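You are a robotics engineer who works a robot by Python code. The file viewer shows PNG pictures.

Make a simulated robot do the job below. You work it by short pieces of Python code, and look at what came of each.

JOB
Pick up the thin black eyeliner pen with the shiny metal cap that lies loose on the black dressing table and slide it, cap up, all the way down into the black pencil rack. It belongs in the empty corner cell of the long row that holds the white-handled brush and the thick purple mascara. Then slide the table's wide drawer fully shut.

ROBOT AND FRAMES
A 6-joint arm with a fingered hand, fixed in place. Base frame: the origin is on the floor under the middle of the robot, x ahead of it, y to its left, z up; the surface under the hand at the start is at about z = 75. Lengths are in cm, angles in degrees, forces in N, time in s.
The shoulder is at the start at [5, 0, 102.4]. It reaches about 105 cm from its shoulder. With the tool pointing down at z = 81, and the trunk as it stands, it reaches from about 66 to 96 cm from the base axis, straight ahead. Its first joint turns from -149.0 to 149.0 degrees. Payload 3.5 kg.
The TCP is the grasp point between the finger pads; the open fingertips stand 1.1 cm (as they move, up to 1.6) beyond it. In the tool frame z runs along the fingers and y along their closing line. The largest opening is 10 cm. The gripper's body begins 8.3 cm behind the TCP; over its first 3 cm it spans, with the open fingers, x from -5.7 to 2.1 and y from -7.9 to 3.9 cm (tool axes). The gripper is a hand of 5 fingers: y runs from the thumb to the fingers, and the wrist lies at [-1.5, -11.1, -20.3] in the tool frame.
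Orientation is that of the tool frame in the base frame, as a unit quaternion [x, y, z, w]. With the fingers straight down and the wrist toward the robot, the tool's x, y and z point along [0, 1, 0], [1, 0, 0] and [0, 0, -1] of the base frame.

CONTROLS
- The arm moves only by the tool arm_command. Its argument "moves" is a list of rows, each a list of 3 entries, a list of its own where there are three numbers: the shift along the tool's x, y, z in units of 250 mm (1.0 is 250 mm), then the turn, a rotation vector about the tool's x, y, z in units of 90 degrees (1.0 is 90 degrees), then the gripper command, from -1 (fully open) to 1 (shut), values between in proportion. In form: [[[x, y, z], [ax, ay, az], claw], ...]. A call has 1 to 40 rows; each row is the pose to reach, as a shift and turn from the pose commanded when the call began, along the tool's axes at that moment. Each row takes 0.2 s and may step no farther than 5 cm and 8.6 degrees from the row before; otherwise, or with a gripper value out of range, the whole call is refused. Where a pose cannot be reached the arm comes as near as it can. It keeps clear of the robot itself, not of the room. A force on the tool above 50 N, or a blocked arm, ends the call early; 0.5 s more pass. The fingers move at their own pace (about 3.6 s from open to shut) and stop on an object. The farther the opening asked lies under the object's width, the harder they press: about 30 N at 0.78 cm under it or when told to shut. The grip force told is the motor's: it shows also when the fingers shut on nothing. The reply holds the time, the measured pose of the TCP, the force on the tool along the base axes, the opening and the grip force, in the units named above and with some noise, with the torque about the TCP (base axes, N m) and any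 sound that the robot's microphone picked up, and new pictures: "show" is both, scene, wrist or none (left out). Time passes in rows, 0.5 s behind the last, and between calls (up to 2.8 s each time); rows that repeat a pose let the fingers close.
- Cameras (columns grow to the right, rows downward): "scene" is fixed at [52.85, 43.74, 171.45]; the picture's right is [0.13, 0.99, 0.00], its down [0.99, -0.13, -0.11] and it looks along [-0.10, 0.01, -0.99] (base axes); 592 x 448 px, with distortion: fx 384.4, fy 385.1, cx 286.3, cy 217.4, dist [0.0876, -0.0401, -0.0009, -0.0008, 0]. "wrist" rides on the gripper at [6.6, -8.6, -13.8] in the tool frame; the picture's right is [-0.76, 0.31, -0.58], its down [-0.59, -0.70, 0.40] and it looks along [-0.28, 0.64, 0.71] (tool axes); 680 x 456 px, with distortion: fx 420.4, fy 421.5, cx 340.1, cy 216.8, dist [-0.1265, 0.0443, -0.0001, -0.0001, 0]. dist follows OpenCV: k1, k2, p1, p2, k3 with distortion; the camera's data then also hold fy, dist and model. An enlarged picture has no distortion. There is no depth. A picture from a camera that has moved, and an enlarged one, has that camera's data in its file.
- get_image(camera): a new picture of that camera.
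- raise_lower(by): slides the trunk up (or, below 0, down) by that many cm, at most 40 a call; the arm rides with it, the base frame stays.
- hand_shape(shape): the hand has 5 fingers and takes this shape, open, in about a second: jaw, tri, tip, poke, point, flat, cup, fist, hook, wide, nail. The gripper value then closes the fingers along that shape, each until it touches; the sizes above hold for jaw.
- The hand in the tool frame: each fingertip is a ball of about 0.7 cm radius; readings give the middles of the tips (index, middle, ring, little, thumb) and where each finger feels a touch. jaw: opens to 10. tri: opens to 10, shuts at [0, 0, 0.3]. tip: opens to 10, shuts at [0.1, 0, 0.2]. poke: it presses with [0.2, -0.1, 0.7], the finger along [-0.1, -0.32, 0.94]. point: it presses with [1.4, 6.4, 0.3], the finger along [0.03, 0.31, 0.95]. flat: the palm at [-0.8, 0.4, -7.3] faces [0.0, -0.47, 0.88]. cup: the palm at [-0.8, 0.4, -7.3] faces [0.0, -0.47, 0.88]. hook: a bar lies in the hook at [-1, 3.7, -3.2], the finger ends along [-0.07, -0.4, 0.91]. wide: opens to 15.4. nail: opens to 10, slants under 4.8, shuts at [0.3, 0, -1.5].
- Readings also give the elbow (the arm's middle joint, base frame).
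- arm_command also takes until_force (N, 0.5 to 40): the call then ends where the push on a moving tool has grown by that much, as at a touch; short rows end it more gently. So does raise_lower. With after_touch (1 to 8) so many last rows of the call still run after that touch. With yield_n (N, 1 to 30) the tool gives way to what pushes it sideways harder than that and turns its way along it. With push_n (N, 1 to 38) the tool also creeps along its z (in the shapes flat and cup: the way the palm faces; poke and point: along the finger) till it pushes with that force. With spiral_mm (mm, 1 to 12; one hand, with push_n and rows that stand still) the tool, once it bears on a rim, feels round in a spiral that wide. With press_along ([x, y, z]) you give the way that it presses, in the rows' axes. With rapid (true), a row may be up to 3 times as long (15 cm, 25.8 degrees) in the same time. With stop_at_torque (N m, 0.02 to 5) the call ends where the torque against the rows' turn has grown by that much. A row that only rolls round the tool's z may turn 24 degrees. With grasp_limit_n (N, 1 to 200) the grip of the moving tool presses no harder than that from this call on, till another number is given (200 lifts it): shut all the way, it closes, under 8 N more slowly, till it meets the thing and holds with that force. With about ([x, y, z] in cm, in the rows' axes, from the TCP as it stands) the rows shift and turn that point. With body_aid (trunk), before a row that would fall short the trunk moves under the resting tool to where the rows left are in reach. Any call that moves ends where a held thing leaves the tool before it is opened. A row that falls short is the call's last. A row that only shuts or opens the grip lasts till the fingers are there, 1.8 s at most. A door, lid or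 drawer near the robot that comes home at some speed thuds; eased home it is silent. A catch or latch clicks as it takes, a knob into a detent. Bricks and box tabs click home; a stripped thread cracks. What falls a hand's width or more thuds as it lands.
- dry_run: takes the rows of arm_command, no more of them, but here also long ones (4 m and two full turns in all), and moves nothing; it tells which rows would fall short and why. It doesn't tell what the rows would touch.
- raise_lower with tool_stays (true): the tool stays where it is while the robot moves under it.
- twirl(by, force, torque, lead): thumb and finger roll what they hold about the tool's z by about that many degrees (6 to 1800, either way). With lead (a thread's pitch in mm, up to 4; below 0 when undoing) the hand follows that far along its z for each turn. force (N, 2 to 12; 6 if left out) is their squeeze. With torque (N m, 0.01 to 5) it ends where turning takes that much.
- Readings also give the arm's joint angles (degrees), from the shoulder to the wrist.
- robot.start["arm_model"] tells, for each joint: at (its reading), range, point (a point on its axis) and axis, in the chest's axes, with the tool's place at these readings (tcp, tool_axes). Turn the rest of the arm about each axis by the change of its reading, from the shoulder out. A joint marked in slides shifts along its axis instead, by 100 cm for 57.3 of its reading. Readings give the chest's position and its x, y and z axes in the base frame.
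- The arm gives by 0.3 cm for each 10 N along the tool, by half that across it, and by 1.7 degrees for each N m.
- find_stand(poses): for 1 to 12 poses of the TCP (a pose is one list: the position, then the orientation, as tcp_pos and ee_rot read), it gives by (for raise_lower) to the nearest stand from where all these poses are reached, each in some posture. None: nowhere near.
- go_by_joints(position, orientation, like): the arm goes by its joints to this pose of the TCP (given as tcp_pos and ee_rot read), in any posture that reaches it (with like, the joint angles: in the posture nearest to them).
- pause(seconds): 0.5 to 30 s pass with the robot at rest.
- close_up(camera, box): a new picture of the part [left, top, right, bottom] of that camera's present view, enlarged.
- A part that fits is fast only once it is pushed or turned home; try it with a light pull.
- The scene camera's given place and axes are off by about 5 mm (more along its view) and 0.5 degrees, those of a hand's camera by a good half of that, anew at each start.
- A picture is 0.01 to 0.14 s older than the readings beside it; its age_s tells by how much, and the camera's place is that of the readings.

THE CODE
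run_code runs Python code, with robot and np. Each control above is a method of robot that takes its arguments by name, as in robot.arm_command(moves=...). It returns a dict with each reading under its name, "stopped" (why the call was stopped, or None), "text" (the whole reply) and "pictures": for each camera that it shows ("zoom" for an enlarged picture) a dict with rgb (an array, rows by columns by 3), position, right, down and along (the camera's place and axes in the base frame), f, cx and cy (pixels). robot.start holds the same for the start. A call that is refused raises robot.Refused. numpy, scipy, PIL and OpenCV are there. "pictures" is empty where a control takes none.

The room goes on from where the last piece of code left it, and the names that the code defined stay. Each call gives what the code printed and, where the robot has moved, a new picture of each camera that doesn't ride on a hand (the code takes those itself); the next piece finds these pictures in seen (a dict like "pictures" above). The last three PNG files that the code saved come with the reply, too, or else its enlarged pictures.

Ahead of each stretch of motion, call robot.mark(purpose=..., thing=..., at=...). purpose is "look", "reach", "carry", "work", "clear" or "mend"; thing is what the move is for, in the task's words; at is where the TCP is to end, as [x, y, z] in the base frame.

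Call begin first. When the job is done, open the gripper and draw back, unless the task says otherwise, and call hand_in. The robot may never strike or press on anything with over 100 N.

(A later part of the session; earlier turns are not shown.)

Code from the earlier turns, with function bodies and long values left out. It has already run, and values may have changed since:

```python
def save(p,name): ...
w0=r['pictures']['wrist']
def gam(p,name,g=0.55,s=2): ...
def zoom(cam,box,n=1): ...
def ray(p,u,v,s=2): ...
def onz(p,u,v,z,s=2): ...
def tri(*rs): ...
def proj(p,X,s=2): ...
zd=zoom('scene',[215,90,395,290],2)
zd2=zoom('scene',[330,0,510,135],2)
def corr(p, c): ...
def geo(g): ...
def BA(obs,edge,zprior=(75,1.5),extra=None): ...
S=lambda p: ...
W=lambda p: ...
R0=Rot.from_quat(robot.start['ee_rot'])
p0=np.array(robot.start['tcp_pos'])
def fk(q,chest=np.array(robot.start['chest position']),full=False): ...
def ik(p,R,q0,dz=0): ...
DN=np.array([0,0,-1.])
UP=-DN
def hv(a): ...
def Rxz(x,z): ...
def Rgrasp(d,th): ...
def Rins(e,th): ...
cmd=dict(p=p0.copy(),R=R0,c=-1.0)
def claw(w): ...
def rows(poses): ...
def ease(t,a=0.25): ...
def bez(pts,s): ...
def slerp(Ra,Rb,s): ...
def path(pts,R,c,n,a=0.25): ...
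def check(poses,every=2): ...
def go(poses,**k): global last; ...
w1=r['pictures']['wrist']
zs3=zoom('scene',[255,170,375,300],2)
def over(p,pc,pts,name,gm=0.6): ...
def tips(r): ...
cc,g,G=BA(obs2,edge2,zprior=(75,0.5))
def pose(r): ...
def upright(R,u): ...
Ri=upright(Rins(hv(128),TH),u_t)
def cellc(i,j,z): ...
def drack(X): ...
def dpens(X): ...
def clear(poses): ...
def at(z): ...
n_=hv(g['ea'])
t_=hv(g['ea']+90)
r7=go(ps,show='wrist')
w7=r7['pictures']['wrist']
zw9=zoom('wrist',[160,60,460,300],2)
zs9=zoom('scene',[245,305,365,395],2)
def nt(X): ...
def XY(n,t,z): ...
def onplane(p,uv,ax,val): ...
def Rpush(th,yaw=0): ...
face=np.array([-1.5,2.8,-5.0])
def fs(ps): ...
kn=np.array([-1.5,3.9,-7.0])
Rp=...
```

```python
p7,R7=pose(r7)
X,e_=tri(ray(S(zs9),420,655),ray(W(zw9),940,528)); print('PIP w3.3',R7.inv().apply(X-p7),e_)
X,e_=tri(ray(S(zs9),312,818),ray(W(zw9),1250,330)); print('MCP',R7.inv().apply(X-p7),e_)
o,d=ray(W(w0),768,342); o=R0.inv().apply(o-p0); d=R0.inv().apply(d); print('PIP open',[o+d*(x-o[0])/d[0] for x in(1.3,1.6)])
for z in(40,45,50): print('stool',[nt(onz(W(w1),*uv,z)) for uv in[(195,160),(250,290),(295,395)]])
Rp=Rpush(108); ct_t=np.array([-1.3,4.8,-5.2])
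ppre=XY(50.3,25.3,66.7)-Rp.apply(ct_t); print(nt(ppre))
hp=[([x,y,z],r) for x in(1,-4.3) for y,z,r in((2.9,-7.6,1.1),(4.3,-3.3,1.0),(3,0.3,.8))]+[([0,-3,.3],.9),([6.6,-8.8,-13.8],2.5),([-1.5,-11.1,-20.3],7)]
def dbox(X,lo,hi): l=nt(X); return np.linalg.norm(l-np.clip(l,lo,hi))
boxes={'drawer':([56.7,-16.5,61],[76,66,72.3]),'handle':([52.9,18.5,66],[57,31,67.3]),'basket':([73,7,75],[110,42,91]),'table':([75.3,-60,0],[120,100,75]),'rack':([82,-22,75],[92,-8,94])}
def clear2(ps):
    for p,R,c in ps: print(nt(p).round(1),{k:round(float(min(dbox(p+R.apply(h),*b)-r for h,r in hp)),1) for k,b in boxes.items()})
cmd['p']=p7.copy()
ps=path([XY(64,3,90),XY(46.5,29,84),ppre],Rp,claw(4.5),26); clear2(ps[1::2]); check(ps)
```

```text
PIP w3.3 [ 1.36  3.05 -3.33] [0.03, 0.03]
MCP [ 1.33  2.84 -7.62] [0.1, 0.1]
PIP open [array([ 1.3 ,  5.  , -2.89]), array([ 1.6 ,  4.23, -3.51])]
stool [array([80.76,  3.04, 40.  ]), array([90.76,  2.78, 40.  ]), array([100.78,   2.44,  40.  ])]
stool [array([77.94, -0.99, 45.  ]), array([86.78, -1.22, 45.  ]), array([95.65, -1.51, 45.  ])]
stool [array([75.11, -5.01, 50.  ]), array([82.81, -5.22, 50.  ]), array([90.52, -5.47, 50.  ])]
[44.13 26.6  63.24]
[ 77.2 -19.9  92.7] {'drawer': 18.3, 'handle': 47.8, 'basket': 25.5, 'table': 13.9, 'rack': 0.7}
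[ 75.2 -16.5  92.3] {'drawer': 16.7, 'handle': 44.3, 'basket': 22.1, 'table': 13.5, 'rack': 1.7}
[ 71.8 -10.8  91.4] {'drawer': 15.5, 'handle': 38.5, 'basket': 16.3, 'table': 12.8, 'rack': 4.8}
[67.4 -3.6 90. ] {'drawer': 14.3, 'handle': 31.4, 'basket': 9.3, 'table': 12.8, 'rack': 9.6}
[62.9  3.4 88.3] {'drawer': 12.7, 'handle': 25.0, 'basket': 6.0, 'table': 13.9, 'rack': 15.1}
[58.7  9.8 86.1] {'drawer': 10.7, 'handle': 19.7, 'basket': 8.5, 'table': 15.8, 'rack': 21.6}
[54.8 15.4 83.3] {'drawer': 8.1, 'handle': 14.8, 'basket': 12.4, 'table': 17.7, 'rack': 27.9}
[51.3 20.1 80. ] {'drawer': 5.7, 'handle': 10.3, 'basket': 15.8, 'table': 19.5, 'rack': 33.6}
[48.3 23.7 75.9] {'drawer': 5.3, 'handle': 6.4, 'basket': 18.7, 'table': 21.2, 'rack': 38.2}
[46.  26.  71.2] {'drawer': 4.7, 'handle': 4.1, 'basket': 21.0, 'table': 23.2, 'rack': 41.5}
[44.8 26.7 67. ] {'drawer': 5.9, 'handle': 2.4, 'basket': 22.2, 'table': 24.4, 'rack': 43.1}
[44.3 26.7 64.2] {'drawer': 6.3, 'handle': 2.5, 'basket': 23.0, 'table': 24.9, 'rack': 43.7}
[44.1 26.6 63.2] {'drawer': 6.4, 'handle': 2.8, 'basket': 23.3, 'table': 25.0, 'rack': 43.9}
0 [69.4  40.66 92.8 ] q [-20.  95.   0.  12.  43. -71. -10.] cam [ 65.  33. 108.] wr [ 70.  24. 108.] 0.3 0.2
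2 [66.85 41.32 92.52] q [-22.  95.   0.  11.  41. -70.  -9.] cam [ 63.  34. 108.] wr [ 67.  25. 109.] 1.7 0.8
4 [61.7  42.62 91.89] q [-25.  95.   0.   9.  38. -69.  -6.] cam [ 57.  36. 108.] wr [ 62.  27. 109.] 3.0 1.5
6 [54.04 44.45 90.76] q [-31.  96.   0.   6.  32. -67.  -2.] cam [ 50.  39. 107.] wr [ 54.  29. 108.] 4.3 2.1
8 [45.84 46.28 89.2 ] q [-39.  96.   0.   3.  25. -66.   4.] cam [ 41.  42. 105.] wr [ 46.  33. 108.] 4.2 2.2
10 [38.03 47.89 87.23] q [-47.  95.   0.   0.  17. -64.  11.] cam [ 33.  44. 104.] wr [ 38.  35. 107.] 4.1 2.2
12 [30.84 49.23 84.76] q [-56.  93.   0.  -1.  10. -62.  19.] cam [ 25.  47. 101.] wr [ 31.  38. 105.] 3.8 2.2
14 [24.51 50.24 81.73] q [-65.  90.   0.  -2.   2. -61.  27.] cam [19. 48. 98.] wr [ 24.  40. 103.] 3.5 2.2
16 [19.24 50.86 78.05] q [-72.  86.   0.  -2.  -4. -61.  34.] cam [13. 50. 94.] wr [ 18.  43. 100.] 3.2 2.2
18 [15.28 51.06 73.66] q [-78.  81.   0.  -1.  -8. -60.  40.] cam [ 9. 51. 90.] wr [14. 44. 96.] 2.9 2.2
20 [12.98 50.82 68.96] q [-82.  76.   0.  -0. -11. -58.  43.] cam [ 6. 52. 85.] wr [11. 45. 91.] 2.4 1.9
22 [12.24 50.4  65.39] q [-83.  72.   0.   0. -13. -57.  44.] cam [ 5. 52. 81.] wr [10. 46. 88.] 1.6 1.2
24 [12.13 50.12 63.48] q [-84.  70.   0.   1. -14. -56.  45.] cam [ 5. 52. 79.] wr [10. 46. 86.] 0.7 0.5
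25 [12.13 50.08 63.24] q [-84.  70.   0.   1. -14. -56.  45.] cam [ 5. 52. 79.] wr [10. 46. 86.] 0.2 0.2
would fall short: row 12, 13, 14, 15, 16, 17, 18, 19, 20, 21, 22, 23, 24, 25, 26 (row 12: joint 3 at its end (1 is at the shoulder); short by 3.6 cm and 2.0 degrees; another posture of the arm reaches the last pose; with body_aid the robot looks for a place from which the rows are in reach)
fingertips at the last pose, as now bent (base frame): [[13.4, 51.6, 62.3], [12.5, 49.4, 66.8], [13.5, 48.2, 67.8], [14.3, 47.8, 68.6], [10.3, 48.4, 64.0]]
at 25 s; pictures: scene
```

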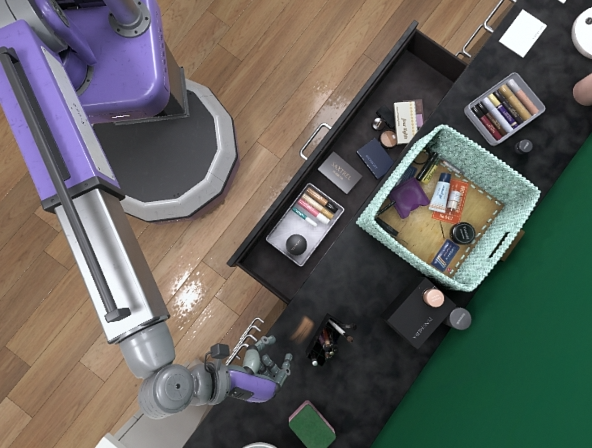

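```python
Rp=Rpush(104); ct_t=np.array([-1.3,4.4,-5.2]); wt=np.array([-1.5,-11.1,-20.3]); sh=np.array([5.1,0,102.5])
ppre=XY(50.2,25.6,66.7)-Rp.apply(ct_t)
hp=[([x,y,z],r) for x in(1,-4.3) for y,z,r in((2.9,-7.6,1.1),(3.9,-3.3,1.05),(4.2,0.3,.8))]+[([0,-4.3,.3],.9),([6.6,-8.8,-13.8],2.5),(wt,7)]
def sph(X): v=X-sh; return np.array([np.linalg.norm(v),np.arctan2(v[1],v[0]),np.arcsin(v[2]/np.linalg.norm(v))])
A=sph(p7+Ri.apply(wt)); B=sph(ppre+Rp.apply(wt)); print(A,B)
ps=[]; N=25
for i in range(1,N+1):
    s=float(ease(i/N,.22)); u=bez([0,.55,1,1],s); v=bez([0,.03,.2,1],s); k=1-(1-u)**1.7
    rr,az,el=A+(B-A)*[k,u,v]; R=slerp(Ri,Rp,s)
    ps.append((sh+rr*np.array([np.cos(el)*np.cos(az),np.cos(el)*np.sin(az),np.sin(el)])-R.apply(wt),R,claw(7)))
clear2(ps[::2]); check(ps+[(ppre+n_*d,Rp,claw(7)) for d in(4,8,12,16,20,23)],3)
appr=ps
```

```text
[69.32  0.35  0.09] [48.85  1.48 -0.36]
[ 77.9 -20.4  92.7] {'drawer': 18.9, 'handle': 47.9, 'basket': 25.8, 'table': 13.8, 'rack': -0.8}
[ 77.6 -15.6  92.1] {'drawer': 16.9, 'handle': 43.8, 'basket': 21.0, 'table': 13.2, 'rack': -0.7}
[76.1 -6.7 90.6] {'drawer': 15.1, 'handle': 36.2, 'basket': 12.3, 'table': 11.9, 'rack': 0.8}
[72.8  3.5 88.6] {'drawer': 12.7, 'handle': 27.4, 'basket': 2.1, 'table': 10.0, 'rack': 6.5}
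[68.6 11.8 86.4] {'drawer': 10.7, 'handle': 20.6, 'basket': -0.8, 'table': 8.5, 'rack': 15.2}
[64.  18.2 84. ] {'drawer': 8.5, 'handle': 16.2, 'basket': 3.7, 'table': 9.3, 'rack': 23.2}
[59.4 23.  81.3] {'drawer': 6.0, 'handle': 12.5, 'basket': 8.2, 'table': 12.0, 'rack': 29.9}
[55.3 26.3 78.2] {'drawer': 3.1, 'handle': 8.3, 'basket': 12.3, 'table': 15.3, 'rack': 35.3}
[51.6 28.3 74.7] {'drawer': 0.6, 'handle': 4.8, 'basket': 15.9, 'table': 18.3, 'rack': 39.3}
[48.5 28.9 70.6] {'drawer': 2.7, 'handle': 0.9, 'basket': 19.0, 'table': 21.2, 'rack': 42.1}
[46.2 28.3 66.4] {'drawer': 4.8, 'handle': 1.5, 'basket': 21.2, 'table': 23.4, 'rack': 43.4}
[45.  27.3 63.7] {'drawer': 5.9, 'handle': 2.2, 'basket': 22.7, 'table': 24.5, 'rack': 43.9}
[44.7 26.9 62.7] {'drawer': 6.3, 'handle': 2.7, 'basket': 23.2, 'table': 24.9, 'rack': 44.0}
0 [69.27 41.01 92.74] q [-20.  95.   0.  12.  43. -71.  -9.] cam [ 65.  34. 108.] wr [ 70.  24. 108.] 0.6 0.2
3 [62.43 46.66 91.44] q [-28.  95.   0.  10.  38. -66.  -5.] cam [ 58.  40. 107.] wr [ 63.  30. 108.] 4.1 1.3
6 [48.73 54.24 88.59] q [-42.  94.   0.   6.  26. -60.   7.] cam [ 44.  49. 105.] wr [ 49.  39. 106.] 5.3 2.1
9 [35.79 57.82 85.2 ] q [-56.  92.   0.   4.  13. -56.  20.] cam [ 30.  54. 101.] wr [ 35.  45. 104.] 4.3 2.1
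12 [25.48 58.41 81.27] q [-67.  89.   0.   2.   1. -56.  31.] cam [19. 56. 98.] wr [ 25.  47. 101.] 3.4 2.1
15 [18.02 57.25 76.5 ] q [-76.  84.   0.   1.  -7. -56.  40.] cam [11. 56. 93.] wr [17. 48. 98.] 2.8 2.1
18 [13.55 54.86 70.59] q [-82.  78.   0.   1. -13. -55.  46.] cam [ 6. 55. 86.] wr [11. 47. 92.] 2.6 2.1
21 [12.25 51.93 64.84] q [-85.  72.   0.   1. -17. -53.  48.] cam [ 4. 53. 80.] wr [ 9. 46. 87.] 1.8 1.3
24 [12.3  50.68 62.72] q [-85.  69.   0.   1. -18. -52.  48.] cam [ 4. 52. 78.] wr [ 9. 45. 85.] 0.3 0.2
27 [20.73 59.21 62.72] q [-77.  72.   0.   6. -15. -54.  38.] cam [13. 60. 78.] wr [18. 54. 85.] 4.0 0.0
30 [28.47 67.03 62.72] q [-72.  75.   0.  11. -12. -55.  32.] cam [20. 68. 78.] wr [25. 62. 85.] 3.0 0.0
every row is in reach
fingertips at the last pose, as now bent (base frame): [[29.9, 68.5, 62.0], [28.7, 66.2, 66.3], [29.7, 64.9, 67.3], [30.5, 64.4, 68.0], [26.7, 65.3, 63.3]]
at 25 s; pictures: scene
```

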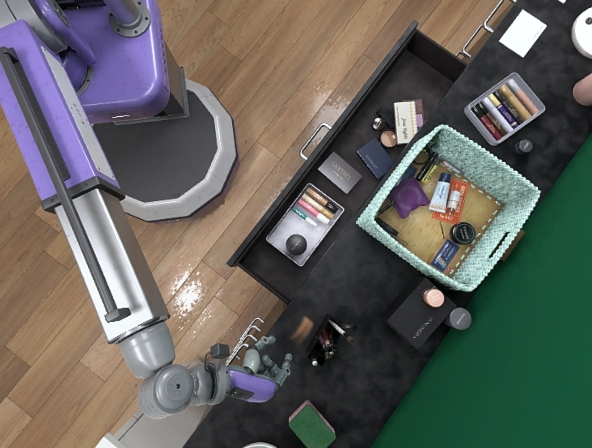

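```python
Rp=Rpush(101); ct_t=np.array([-1.3,4.2,-5.2])
ppre=XY(50.0,26.6,66.7)-Rp.apply(ct_t)
hp=[([x,y,z],r) for x in(1,-4.3) for y,z,r in((2.9,-7.6,1.1),(3.6,-3.3,1.05),(3.5,0.3,.8))]+[([0,-3.6,.3],.9),([6.6,-8.8,-13.8],2.5),(wt,7)]
A=sph(p7+Ri.apply(wt)); B=sph(ppre+Rp.apply(wt)); print(A,B)
ps=[]; N=27
for i in range(1,N+1):
    s=float(ease(i/N,.22)); u=bez([0,.25,.85,1,1],s); v=bez([0,0,.05,.2,1],s); k=1-(1-s)**4.5
    rr,az,el=A+(B-A)*[k,u,v]; R=slerp(Ri,Rp,bez([0,.45,.9,1],s))
    ps.append((sh+rr*np.array([np.cos(el)*np.cos(az),np.cos(el)*np.sin(az),np.sin(el)])-R.apply(wt),R,claw(5.5)))
clear2(ps[::2]); check(ps+[(ppre+n_*d-t_*1.3,Rp,claw(5.5)) for d in(3,7,11,15,19,23)],3)
print(max(np.linalg.norm(a[0]-b[0]) for a,b in zip(ps,ps[1:])))
appr=ps
```

```text
[69.32  0.35  0.09] [49.01  1.51 -0.38]
[ 77.7 -20.6  92.7] {'drawer': 18.8, 'handle': 48.3, 'basket': 26.1, 'table': 13.9, 'rack': -0.1}
[ 76.1 -17.4  92.1] {'drawer': 16.8, 'handle': 44.9, 'basket': 22.9, 'table': 13.3, 'rack': 1.5}
[ 73.4 -11.   90.8] {'drawer': 14.9, 'handle': 38.5, 'basket': 16.6, 'table': 12.2, 'rack': 3.9}
[70.1 -2.4 89. ] {'drawer': 13.4, 'handle': 30.4, 'basket': 7.9, 'table': 10.9, 'rack': 7.6}
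[66.9  5.8 87.3] {'drawer': 11.9, 'handle': 23.5, 'basket': 1.8, 'table': 10.6, 'rack': 12.8}
[63.4 12.9 85.6] {'drawer': 10.4, 'handle': 18.4, 'basket': 4.6, 'table': 11.4, 'rack': 19.8}
[59.8 18.9 83.7] {'drawer': 8.7, 'handle': 15.4, 'basket': 8.1, 'table': 13.3, 'rack': 26.8}
[56.2 23.5 81.4] {'drawer': 6.7, 'handle': 11.9, 'basket': 11.6, 'table': 15.8, 'rack': 32.8}
[52.9 26.8 78.7] {'drawer': 4.2, 'handle': 9.2, 'basket': 14.9, 'table': 18.3, 'rack': 37.7}
[50.1 28.8 75.3] {'drawer': 2.9, 'handle': 5.9, 'basket': 17.6, 'table': 20.2, 'rack': 41.2}
[47.8 29.4 70.9] {'drawer': 3.9, 'handle': 2.3, 'basket': 19.9, 'table': 22.3, 'rack': 43.4}
[46.2 29.  66.5] {'drawer': 5.2, 'handle': 2.1, 'basket': 21.5, 'table': 23.7, 'rack': 44.3}
[45.2 28.2 63.5] {'drawer': 6.1, 'handle': 2.5, 'basket': 22.8, 'table': 24.7, 'rack': 44.7}
[44.9 27.9 62.4] {'drawer': 6.4, 'handle': 2.9, 'basket': 23.4, 'table': 25.0, 'rack': 44.8}
0 [69.28 40.71 92.74] q [-20.  95.   0.  12.  43. -71. -10.] cam [ 65.  33. 108.] wr [ 70.  24. 108.] 0.5 0.2
3 [62.99 42.94 91.49] q [-25.  95.   0.   9.  39. -68.  -7.] cam [ 59.  36. 107.] wr [ 63.  27. 108.] 3.1 1.5
6 [51.02 48.18 89.04] q [-36.  94.   0.   5.  28. -63.   1.] cam [ 46.  43. 105.] wr [ 51.  34. 107.] 4.8 2.5
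9 [39.1  53.02 86.44] q [-51.  94.   0.   3.  14. -59.  14.] cam [ 33.  49. 103.] wr [ 38.  40. 106.] 4.2 2.4
12 [28.67 55.81 83.65] q [-64.  92.   0.   1.   1. -59.  27.] cam [ 22.  53. 100.] wr [ 27.  45. 104.] 3.5 2.2
15 [20.35 56.59 80.14] q [-75.  89.   0.   1.  -9. -60.  37.] cam [13. 55. 96.] wr [ 18.  48. 101.] 2.8 1.9
18 [14.78 55.86 75.27] q [-82.  83.   0.   1. -15. -60.  44.] cam [ 7. 55. 91.] wr [12. 48. 97.] 2.4 1.5
21 [12.16 53.94 68.6 ] q [-86.  76.   0.   1. -19. -56.  49.] cam [ 4. 54. 84.] wr [ 9. 47. 91.] 2.5 1.0
24 [11.74 52.   63.47] q [-86.  70.   0.   1. -22. -51.  52.] cam [ 3. 52. 79.] wr [ 8. 46. 86.] 1.4 0.3
27 [14.77 52.75 62.4 ] q [-83.  69.   0.   1. -20. -50.  48.] cam [ 6. 53. 78.] wr [11. 47. 84.] 3.3 0.0
30 [23.21 61.28 62.4 ] q [-76.  72.   0.   7. -17. -51.  38.] cam [14. 62. 78.] wr [19. 55. 84.] 4.0 0.0
32 [28.83 66.97 62.4 ] q [-72.  74.   0.  11. -15. -52.  33.] cam [20. 67. 78.] wr [25. 61. 84.] 4.0 0.0
every row is in reach
fingertips at the last pose, as now bent (base frame): [[30.3, 68.5, 61.8], [28.9, 66.0, 66.0], [29.9, 64.7, 66.9], [30.6, 64.2, 67.7], [27.0, 65.2, 62.9]]
4.784533311997334
at 25 s; pictures: scene
```

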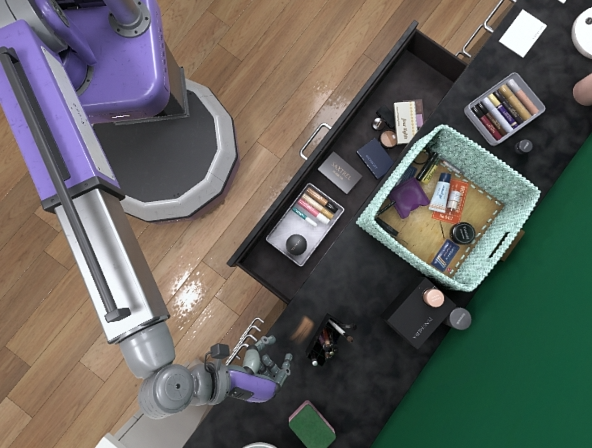

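```python
ps=[]; N=28
for i in range(1,N+1):
    s=float(ease(i/N,.22)); u=bez([0,.25,.85,1,1],s); v=bez([0,0,.05,.2,1],s); k=1-(1-s)**5.5
    rr,az,el=A+(B-A)*[k,u,v]; R=slerp(Ri,Rp,bez([0,.45,.9,1],s))
    ps.append((sh+rr*np.array([np.cos(el)*np.cos(az),np.cos(el)*np.sin(az),np.sin(el)])-R.apply(wt),R,claw(5.5)))
assert max(np.linalg.norm(a[0]-b[0]) for a,b in zip(ps,ps[1:]))<4.95
assert robot.dry_run(moves=rows(ps))['text'].startswith('every')
robot.mark(purpose='reach',thing="table's wide drawer",at=ppre.round(1).tolist())
r=robot.hand_shape(shape='jaw'); print(r['tcp_pos'],r['force'])
r8=go(ps,show='wrist',grasp_limit_n=200); w8=r8['pictures']['wrist']
p8,R8=pose(r8)
pts=[(XY(53.4,t,66.7),.45) for t in(21,24.8,28.7)]+[(XY(56.7,t,z),.1) for t in(20,30,35) for z in(61.6,72.2)]
over(w8,W(w8),pts,'a.png',.6)
zs10=zoom('scene',[250,90,370,180],2); over(zs10,S(zs10),pts,'b.png',.8)
```

```text
[69.72, 40.59, 92.84] [0.5, -0.2, -0.3]
time_s: 32.9
tcp_pos: [11.64, 51.65, 62.59]
ee_rot: [0.379, 0.92, -0.089, -0.038]
force: [0.1, 0.4, 0.2]
ft_torque: [-0.02, 0.06, 0.01]
width: 5.61
gripper_force: 0.0
shape: jaw
fingertips: [[0.58, 3.52, 0.42], [-1.11, 3.41, 0.41], [-2.71, 3.57, 0.02], [-4.33, 3.63, -1.28], [0.03, -3.52, 0.33]]
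joint angles: [-86.5, 68.7, 0.0, 0.5, -21.9, -50.6, 52.7]
elbow: [7.37, 35.98, 88.09]
joints allow a turn about the tool's z of: [120.0, 0.0]
trunk travel left (down, up): [-51.9, 19.1]
chest position: [0.01, 0.19, 102.34]
chest axes: [[1.0, 0.0, 0.0005], [0.0, 1.0, -0.0018], [-0.0005, 0.0018, 1.0]]
err [-0.09  0.12  0.19] [ 0.02  0.18 -0.1 ]
at 33 s; pictures: scene, a.png, b.png
```

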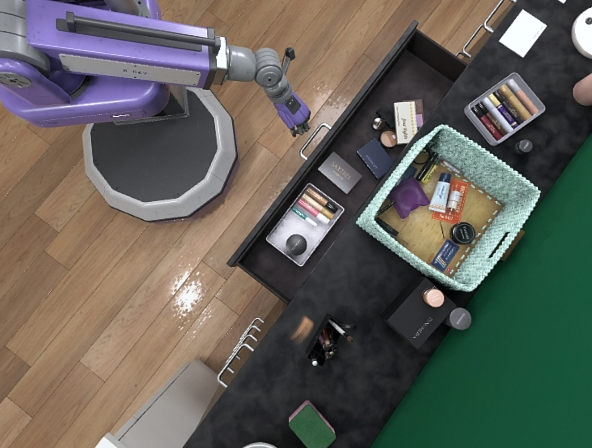

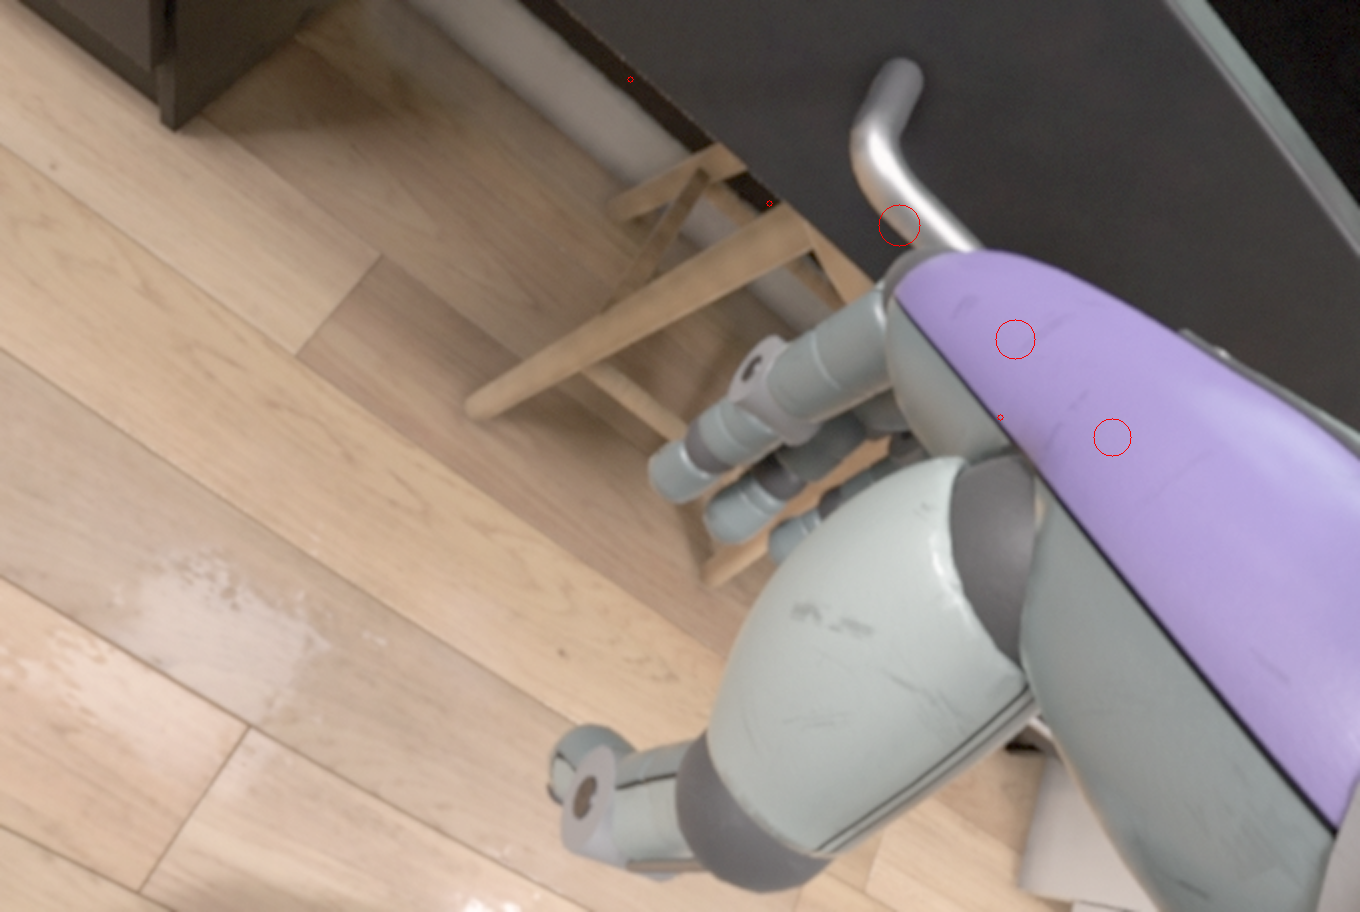

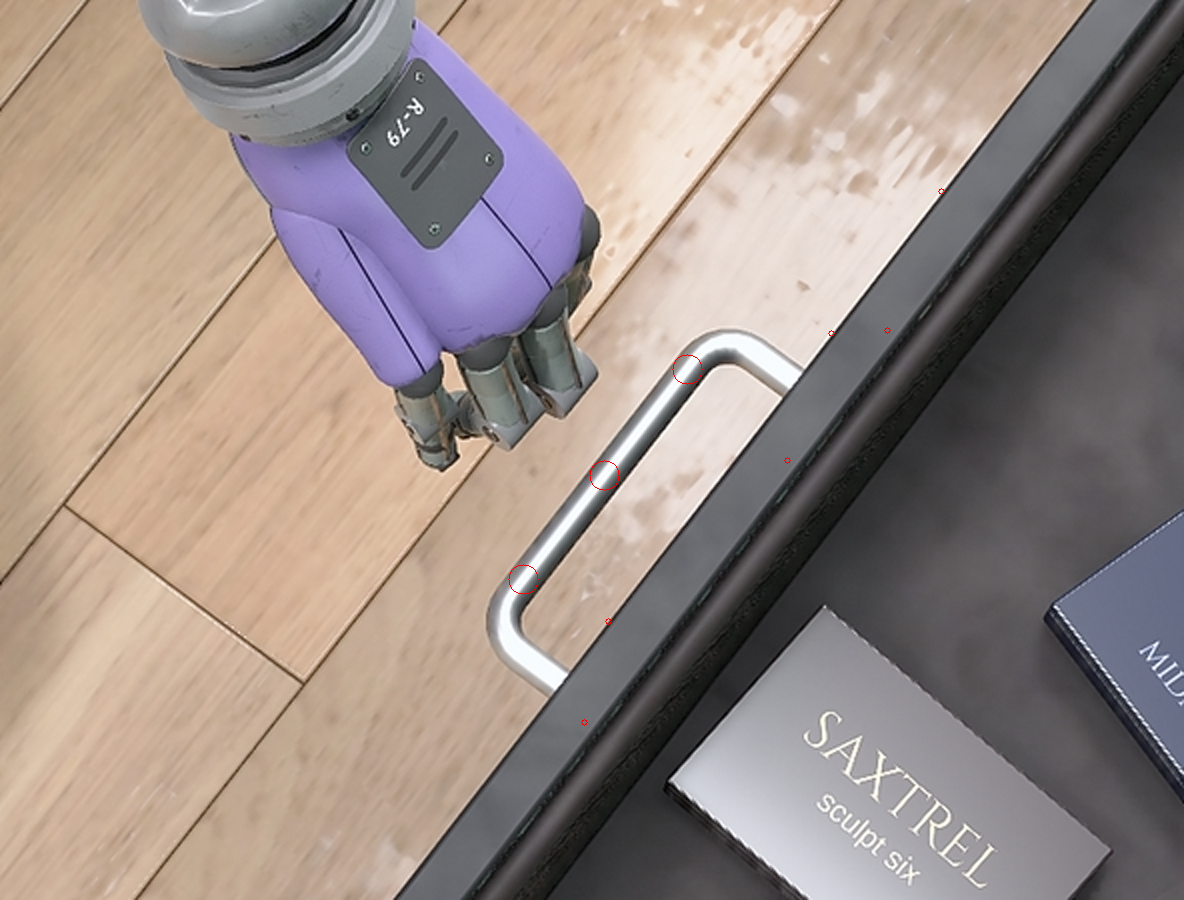

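```python
p8c=cmd['p'].copy()
ds=[.4,1.2,2.2,3.2,5,7,9,11,13,15,17,19,20,20.4]
ps=[(p8c+n_*d-t_*1.5*min(d/2.2,1),Rp,claw(5.5)) for d in ds]
robot.mark(purpose='work',thing="table's wide drawer",at=(ps[-1][0]+n_*1.4).round(1).tolist())
r9=go(ps,until_force=25,show='wrist'); w9=r9['pictures']['wrist']; print(nt(np.array(r9['tcp_pos'])),nt(np.array(r9['force'])))
gam(w9,'a.png',.6)
zs11=zoom('scene',[255,270,335,330],2); gam(zs11,'b.png',.6)
zs12=zoom('scene',[310,130,430,220],2); gam(zs12,'c.png',.7)
```

```text
time_s: 41.9
tcp_pos: [26.99, 64.96, 62.43]
ee_rot: [0.38, 0.92, -0.088, -0.037]
force: [-1.4, -2.2, -1.3]
ft_torque: [0.05, -0.01, -0.04]
width: 5.62
gripper_force: 0.1
shape: jaw
fingertips: [[0.58, 3.52, 0.42], [-1.07, 3.35, 0.26], [-2.71, 3.57, 0.02], [-4.33, 3.63, -1.28], [0.03, -3.52, 0.33]]
touch: [-, [-1.17, 5.21, -5.46], -, -, -]
joint angles: [-72.9, 73.8, 0.0, 9.1, -15.0, -51.3, 34.9]
elbow: [20.28, 49.29, 87.5]
joints allow a turn about the tool's z of: [110.0, -140.0]
trunk travel left (down, up): [-51.9, 19.1]
chest position: [0.04, 0.21, 102.33]
chest axes: [[1.0, 0.0, 0.0002], [0.0, 1.0, -0.002], [-0.0002, 0.002, 1.0]]
err [-0.16 -0.02  0.03] [ 0.08  0.02 -0.2 ]
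[65.16 26.5  62.43] [-2.55 -0.55 -1.3 ]
at 43 s; pictures: scene, a.png, b.png, c.png
```

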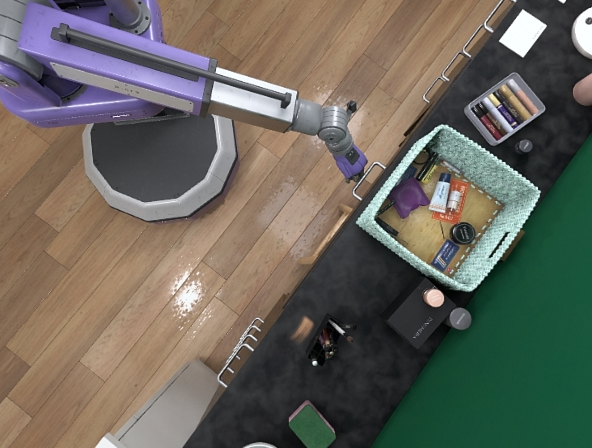

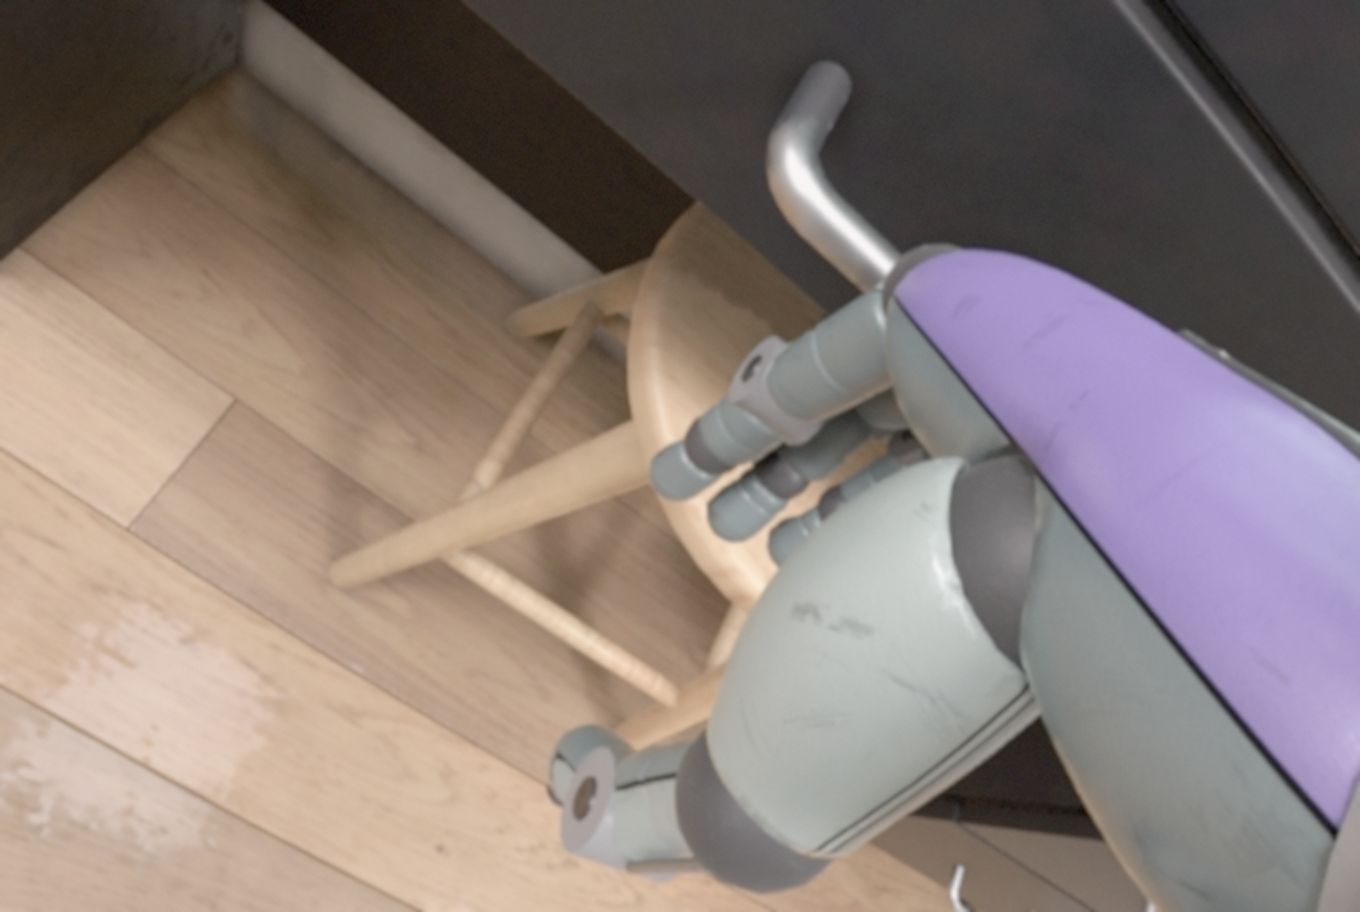

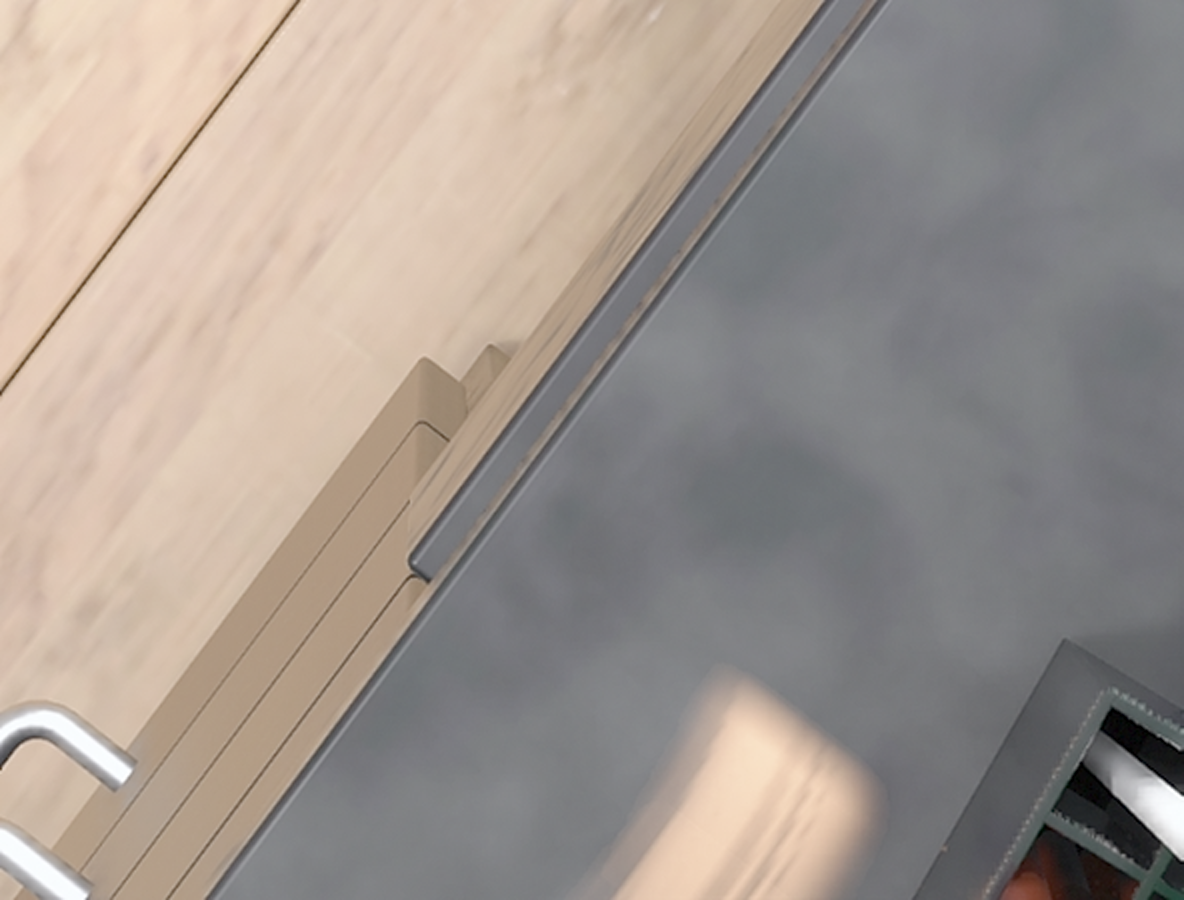

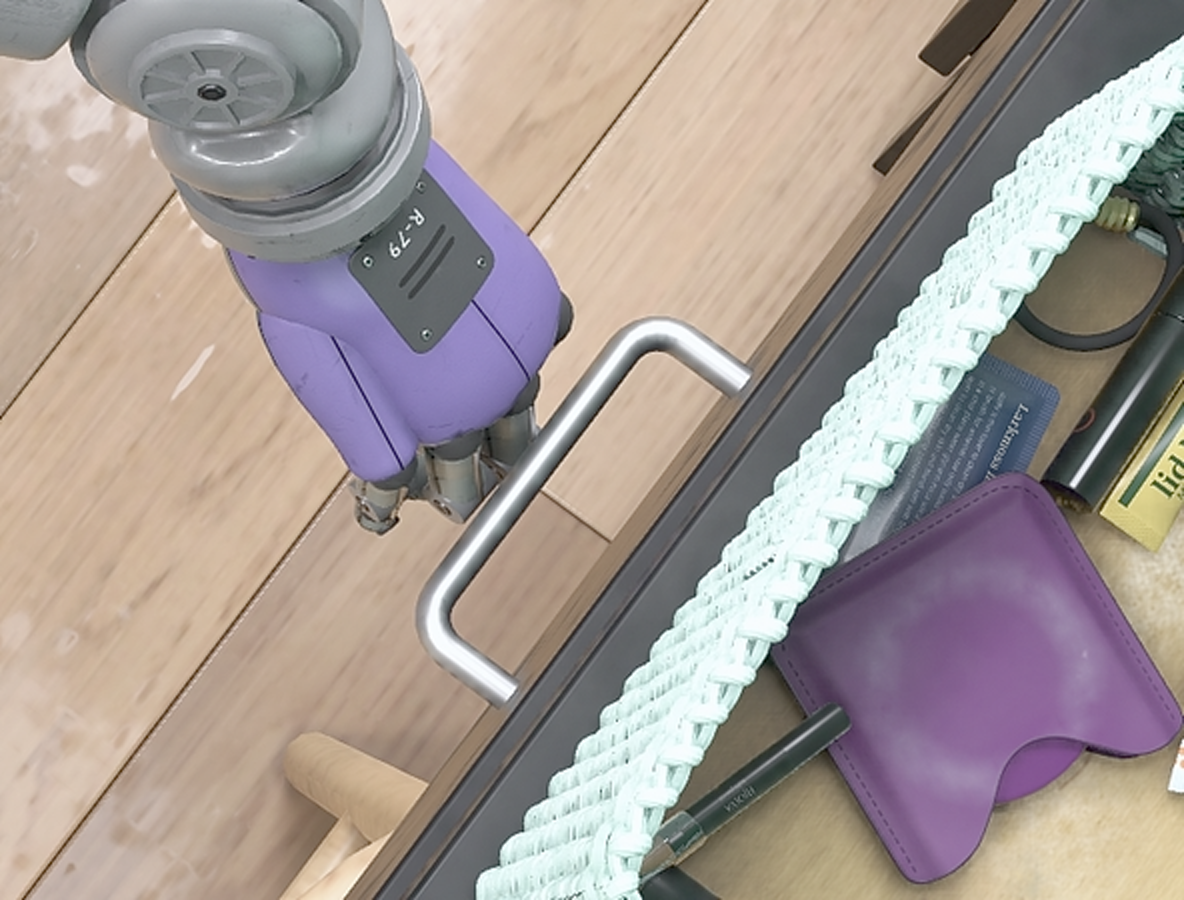

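```python
p9=cmd['p'].copy()
robot.mark(purpose='work',thing="table's wide drawer",at=(p9+n_*0.7).round(1).tolist())
r10=go([(p9+n_*0.15*i,Rp,claw(5.5)) for i in range(1,12)],until_force=9,show='wrist'); w10=r10['pictures']['wrist']; print(nt(np.array(r10['tcp_pos'])),nt(np.array(r10['force'])))
gam(w10,'a.png',.6)
zs11=zoom('scene',[255,270,335,330],2); gam(zs11,'b.png',.6)
zs13=zoom('scene',[410,40,500,130],2); gam(zs13,'c.png',.6)
```

```text
time_s: 45.5
tcp_pos: [27.66, 65.47, 62.28]
ee_rot: [0.383, 0.919, -0.083, -0.036]
force: [-3.5, -3.8, -1.7]
ft_torque: [0.12, -0.04, -0.05]
width: 5.74
gripper_force: 0.0
shape: jaw
fingertips: [[0.58, 3.52, 0.42], [-1.11, 3.59, 0.41], [-2.71, 3.57, 0.02], [-4.33, 3.63, -1.28], [0.03, -3.52, 0.33]]
touch: [-, [-1.0, 5.24, -5.47], -, -, -]
joint angles: [-72.6, 73.9, 0.0, 9.5, -15.4, -50.9, 35.2]
elbow: [20.76, 50.14, 87.47]
joints allow a turn about the tool's z of: [100.0, -130.0]
trunk travel left (down, up): [-51.9, 19.1]
chest position: [0.03, 0.21, 102.33]
chest axes: [[1.0, -0.0001, 0.0003], [0.0001, 1.0, -0.002], [-0.0003, 0.002, 1.0]]
heard: thud
stopped in row 10: the force on the tool changed by as much as was asked; the commanded pose now lies on the row's line, as far along as the tool got
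STOPPED stopped in row 10: the force on the tool changed by as much as was asked; the commanded pose now lies on the row's line, as far along as the tool got
err [-0.65 -0.68 -0.12] [ 0.54 -0.33 -0.57]
[66.   26.38 62.28] [-5.16 -0.18 -1.7 ]
at 45 s; pictures: scene, a.png, b.png, c.png
```

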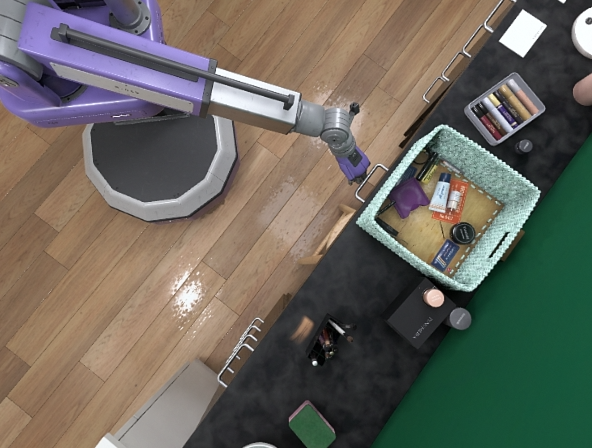

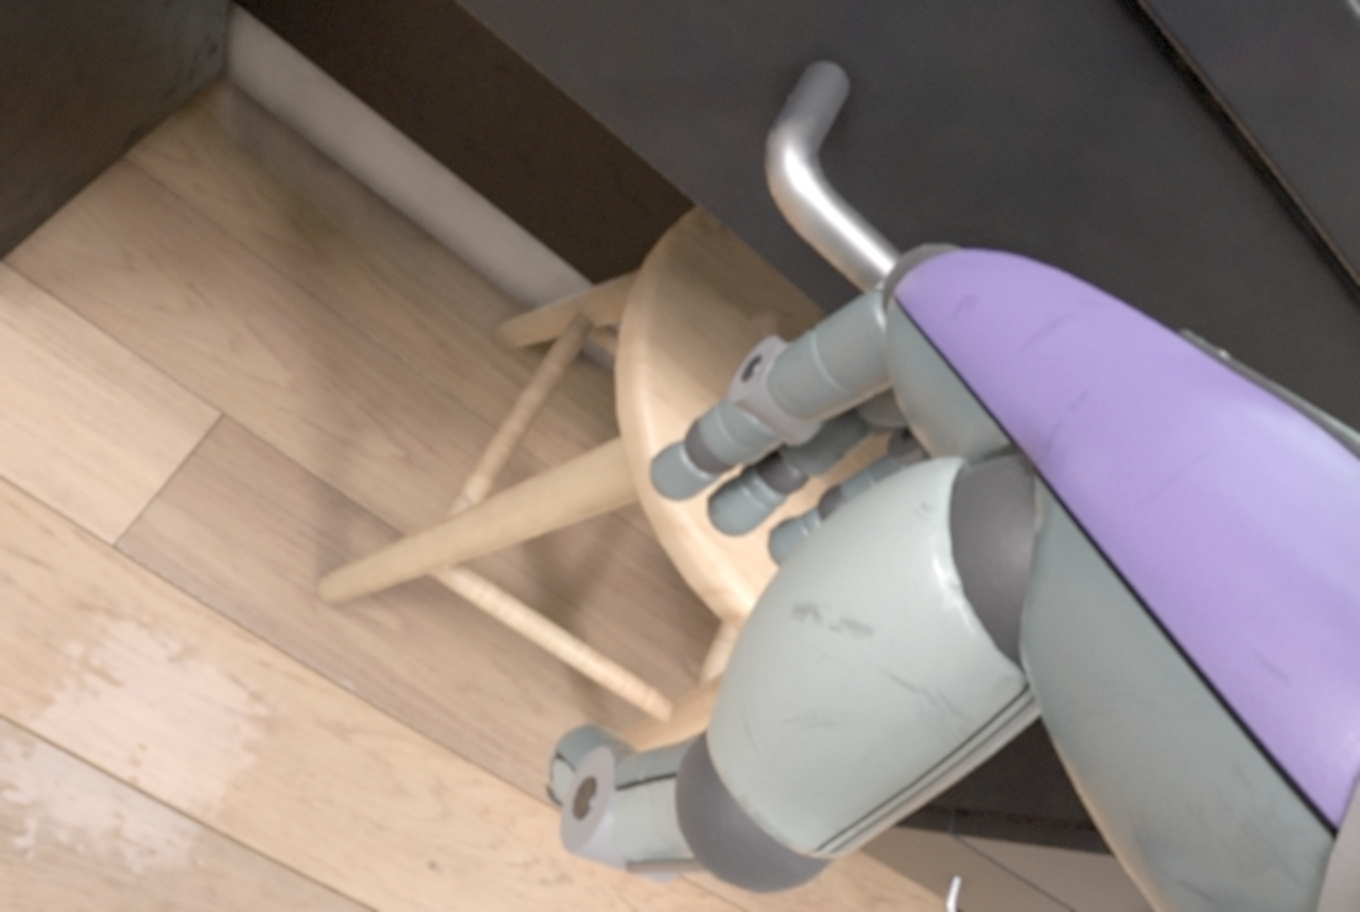

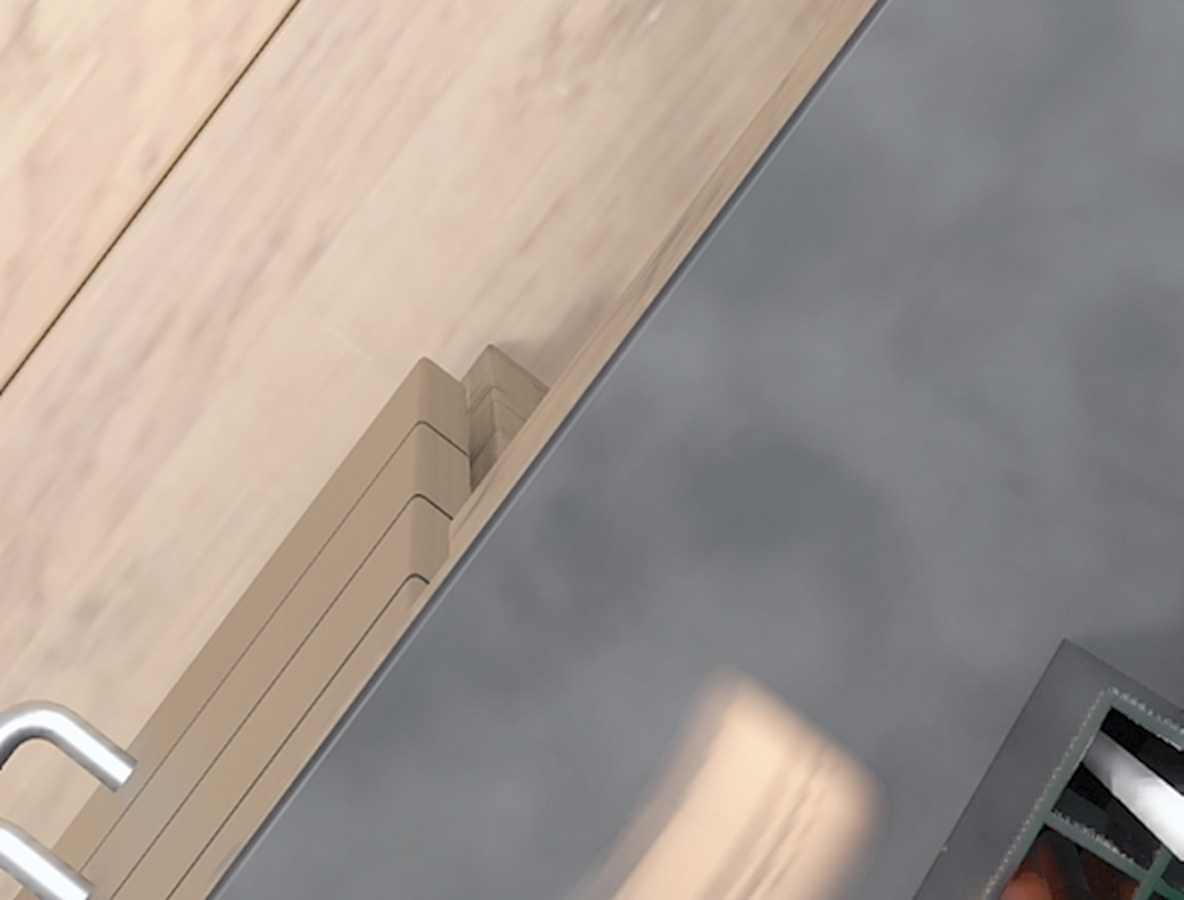

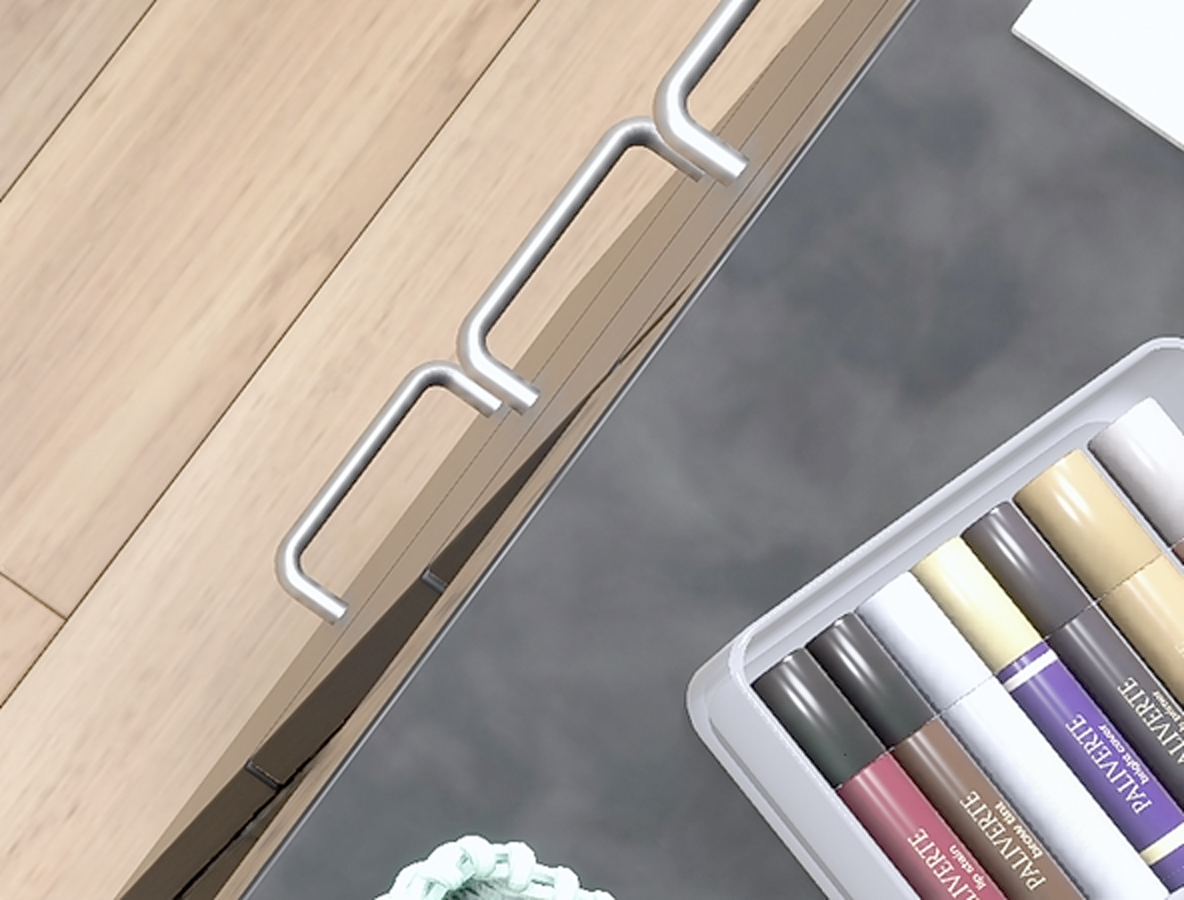

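```python
cmd['R']=Rp; p10=cmd['p'].copy(); pe=p10-n_*11+UP*6
robot.mark(purpose='clear',thing="table's wide drawer",at=pe.round(1).tolist())
ps=path([p10-n_*6,pe],Rp,-1.0,9,a=.3)
ps=[(p,R,claw(5.5) if i<1 else -1.0) for i,(p,R,c) in enumerate(ps)]
r11=go(ps,show='wrist'); gam(r11['pictures']['wrist'],'a.png',.6)
zs14=zoom('scene',[310,130,430,220],2); gam(zs14,'b.png',.7)
zs15=zoom('scene',[240,280,380,385],2); gam(zs15,'c.png',.55)
```

```text
time_s: 47.6
tcp_pos: [19.79, 57.84, 68.61]
ee_rot: [0.38, 0.92, -0.088, -0.037]
force: [-0.4, 1.0, -0.2]
ft_torque: [0.0, 0.0, 0.04]
width: 9.97
gripper_force: 0.0
shape: jaw
fingertips: [[0.58, 5.49, -0.01], [-1.15, 5.65, 0.44], [-2.82, 5.86, 0.02], [-4.23, 5.41, -2.15], [0.0, -5.82, 0.3]]
joint angles: [-77.9, 77.5, 0.0, 3.5, -16.4, -56.2, 39.4]
elbow: [14.05, 42.29, 92.91]
joints allow a turn about the tool's z of: [100.0, -160.0]
trunk travel left (down, up): [-51.9, 19.1]
chest position: [0.02, 0.2, 102.34]
chest axes: [[1.0, 0.0, 0.0003], [0.0, 1.0, -0.0019], [-0.0003, 0.0019, 1.0]]
err [-0.13  0.19  0.33] [ 0.08  0.02 -0.2 ]
at 48 s; pictures: scene, a.png, b.png, c.png
```

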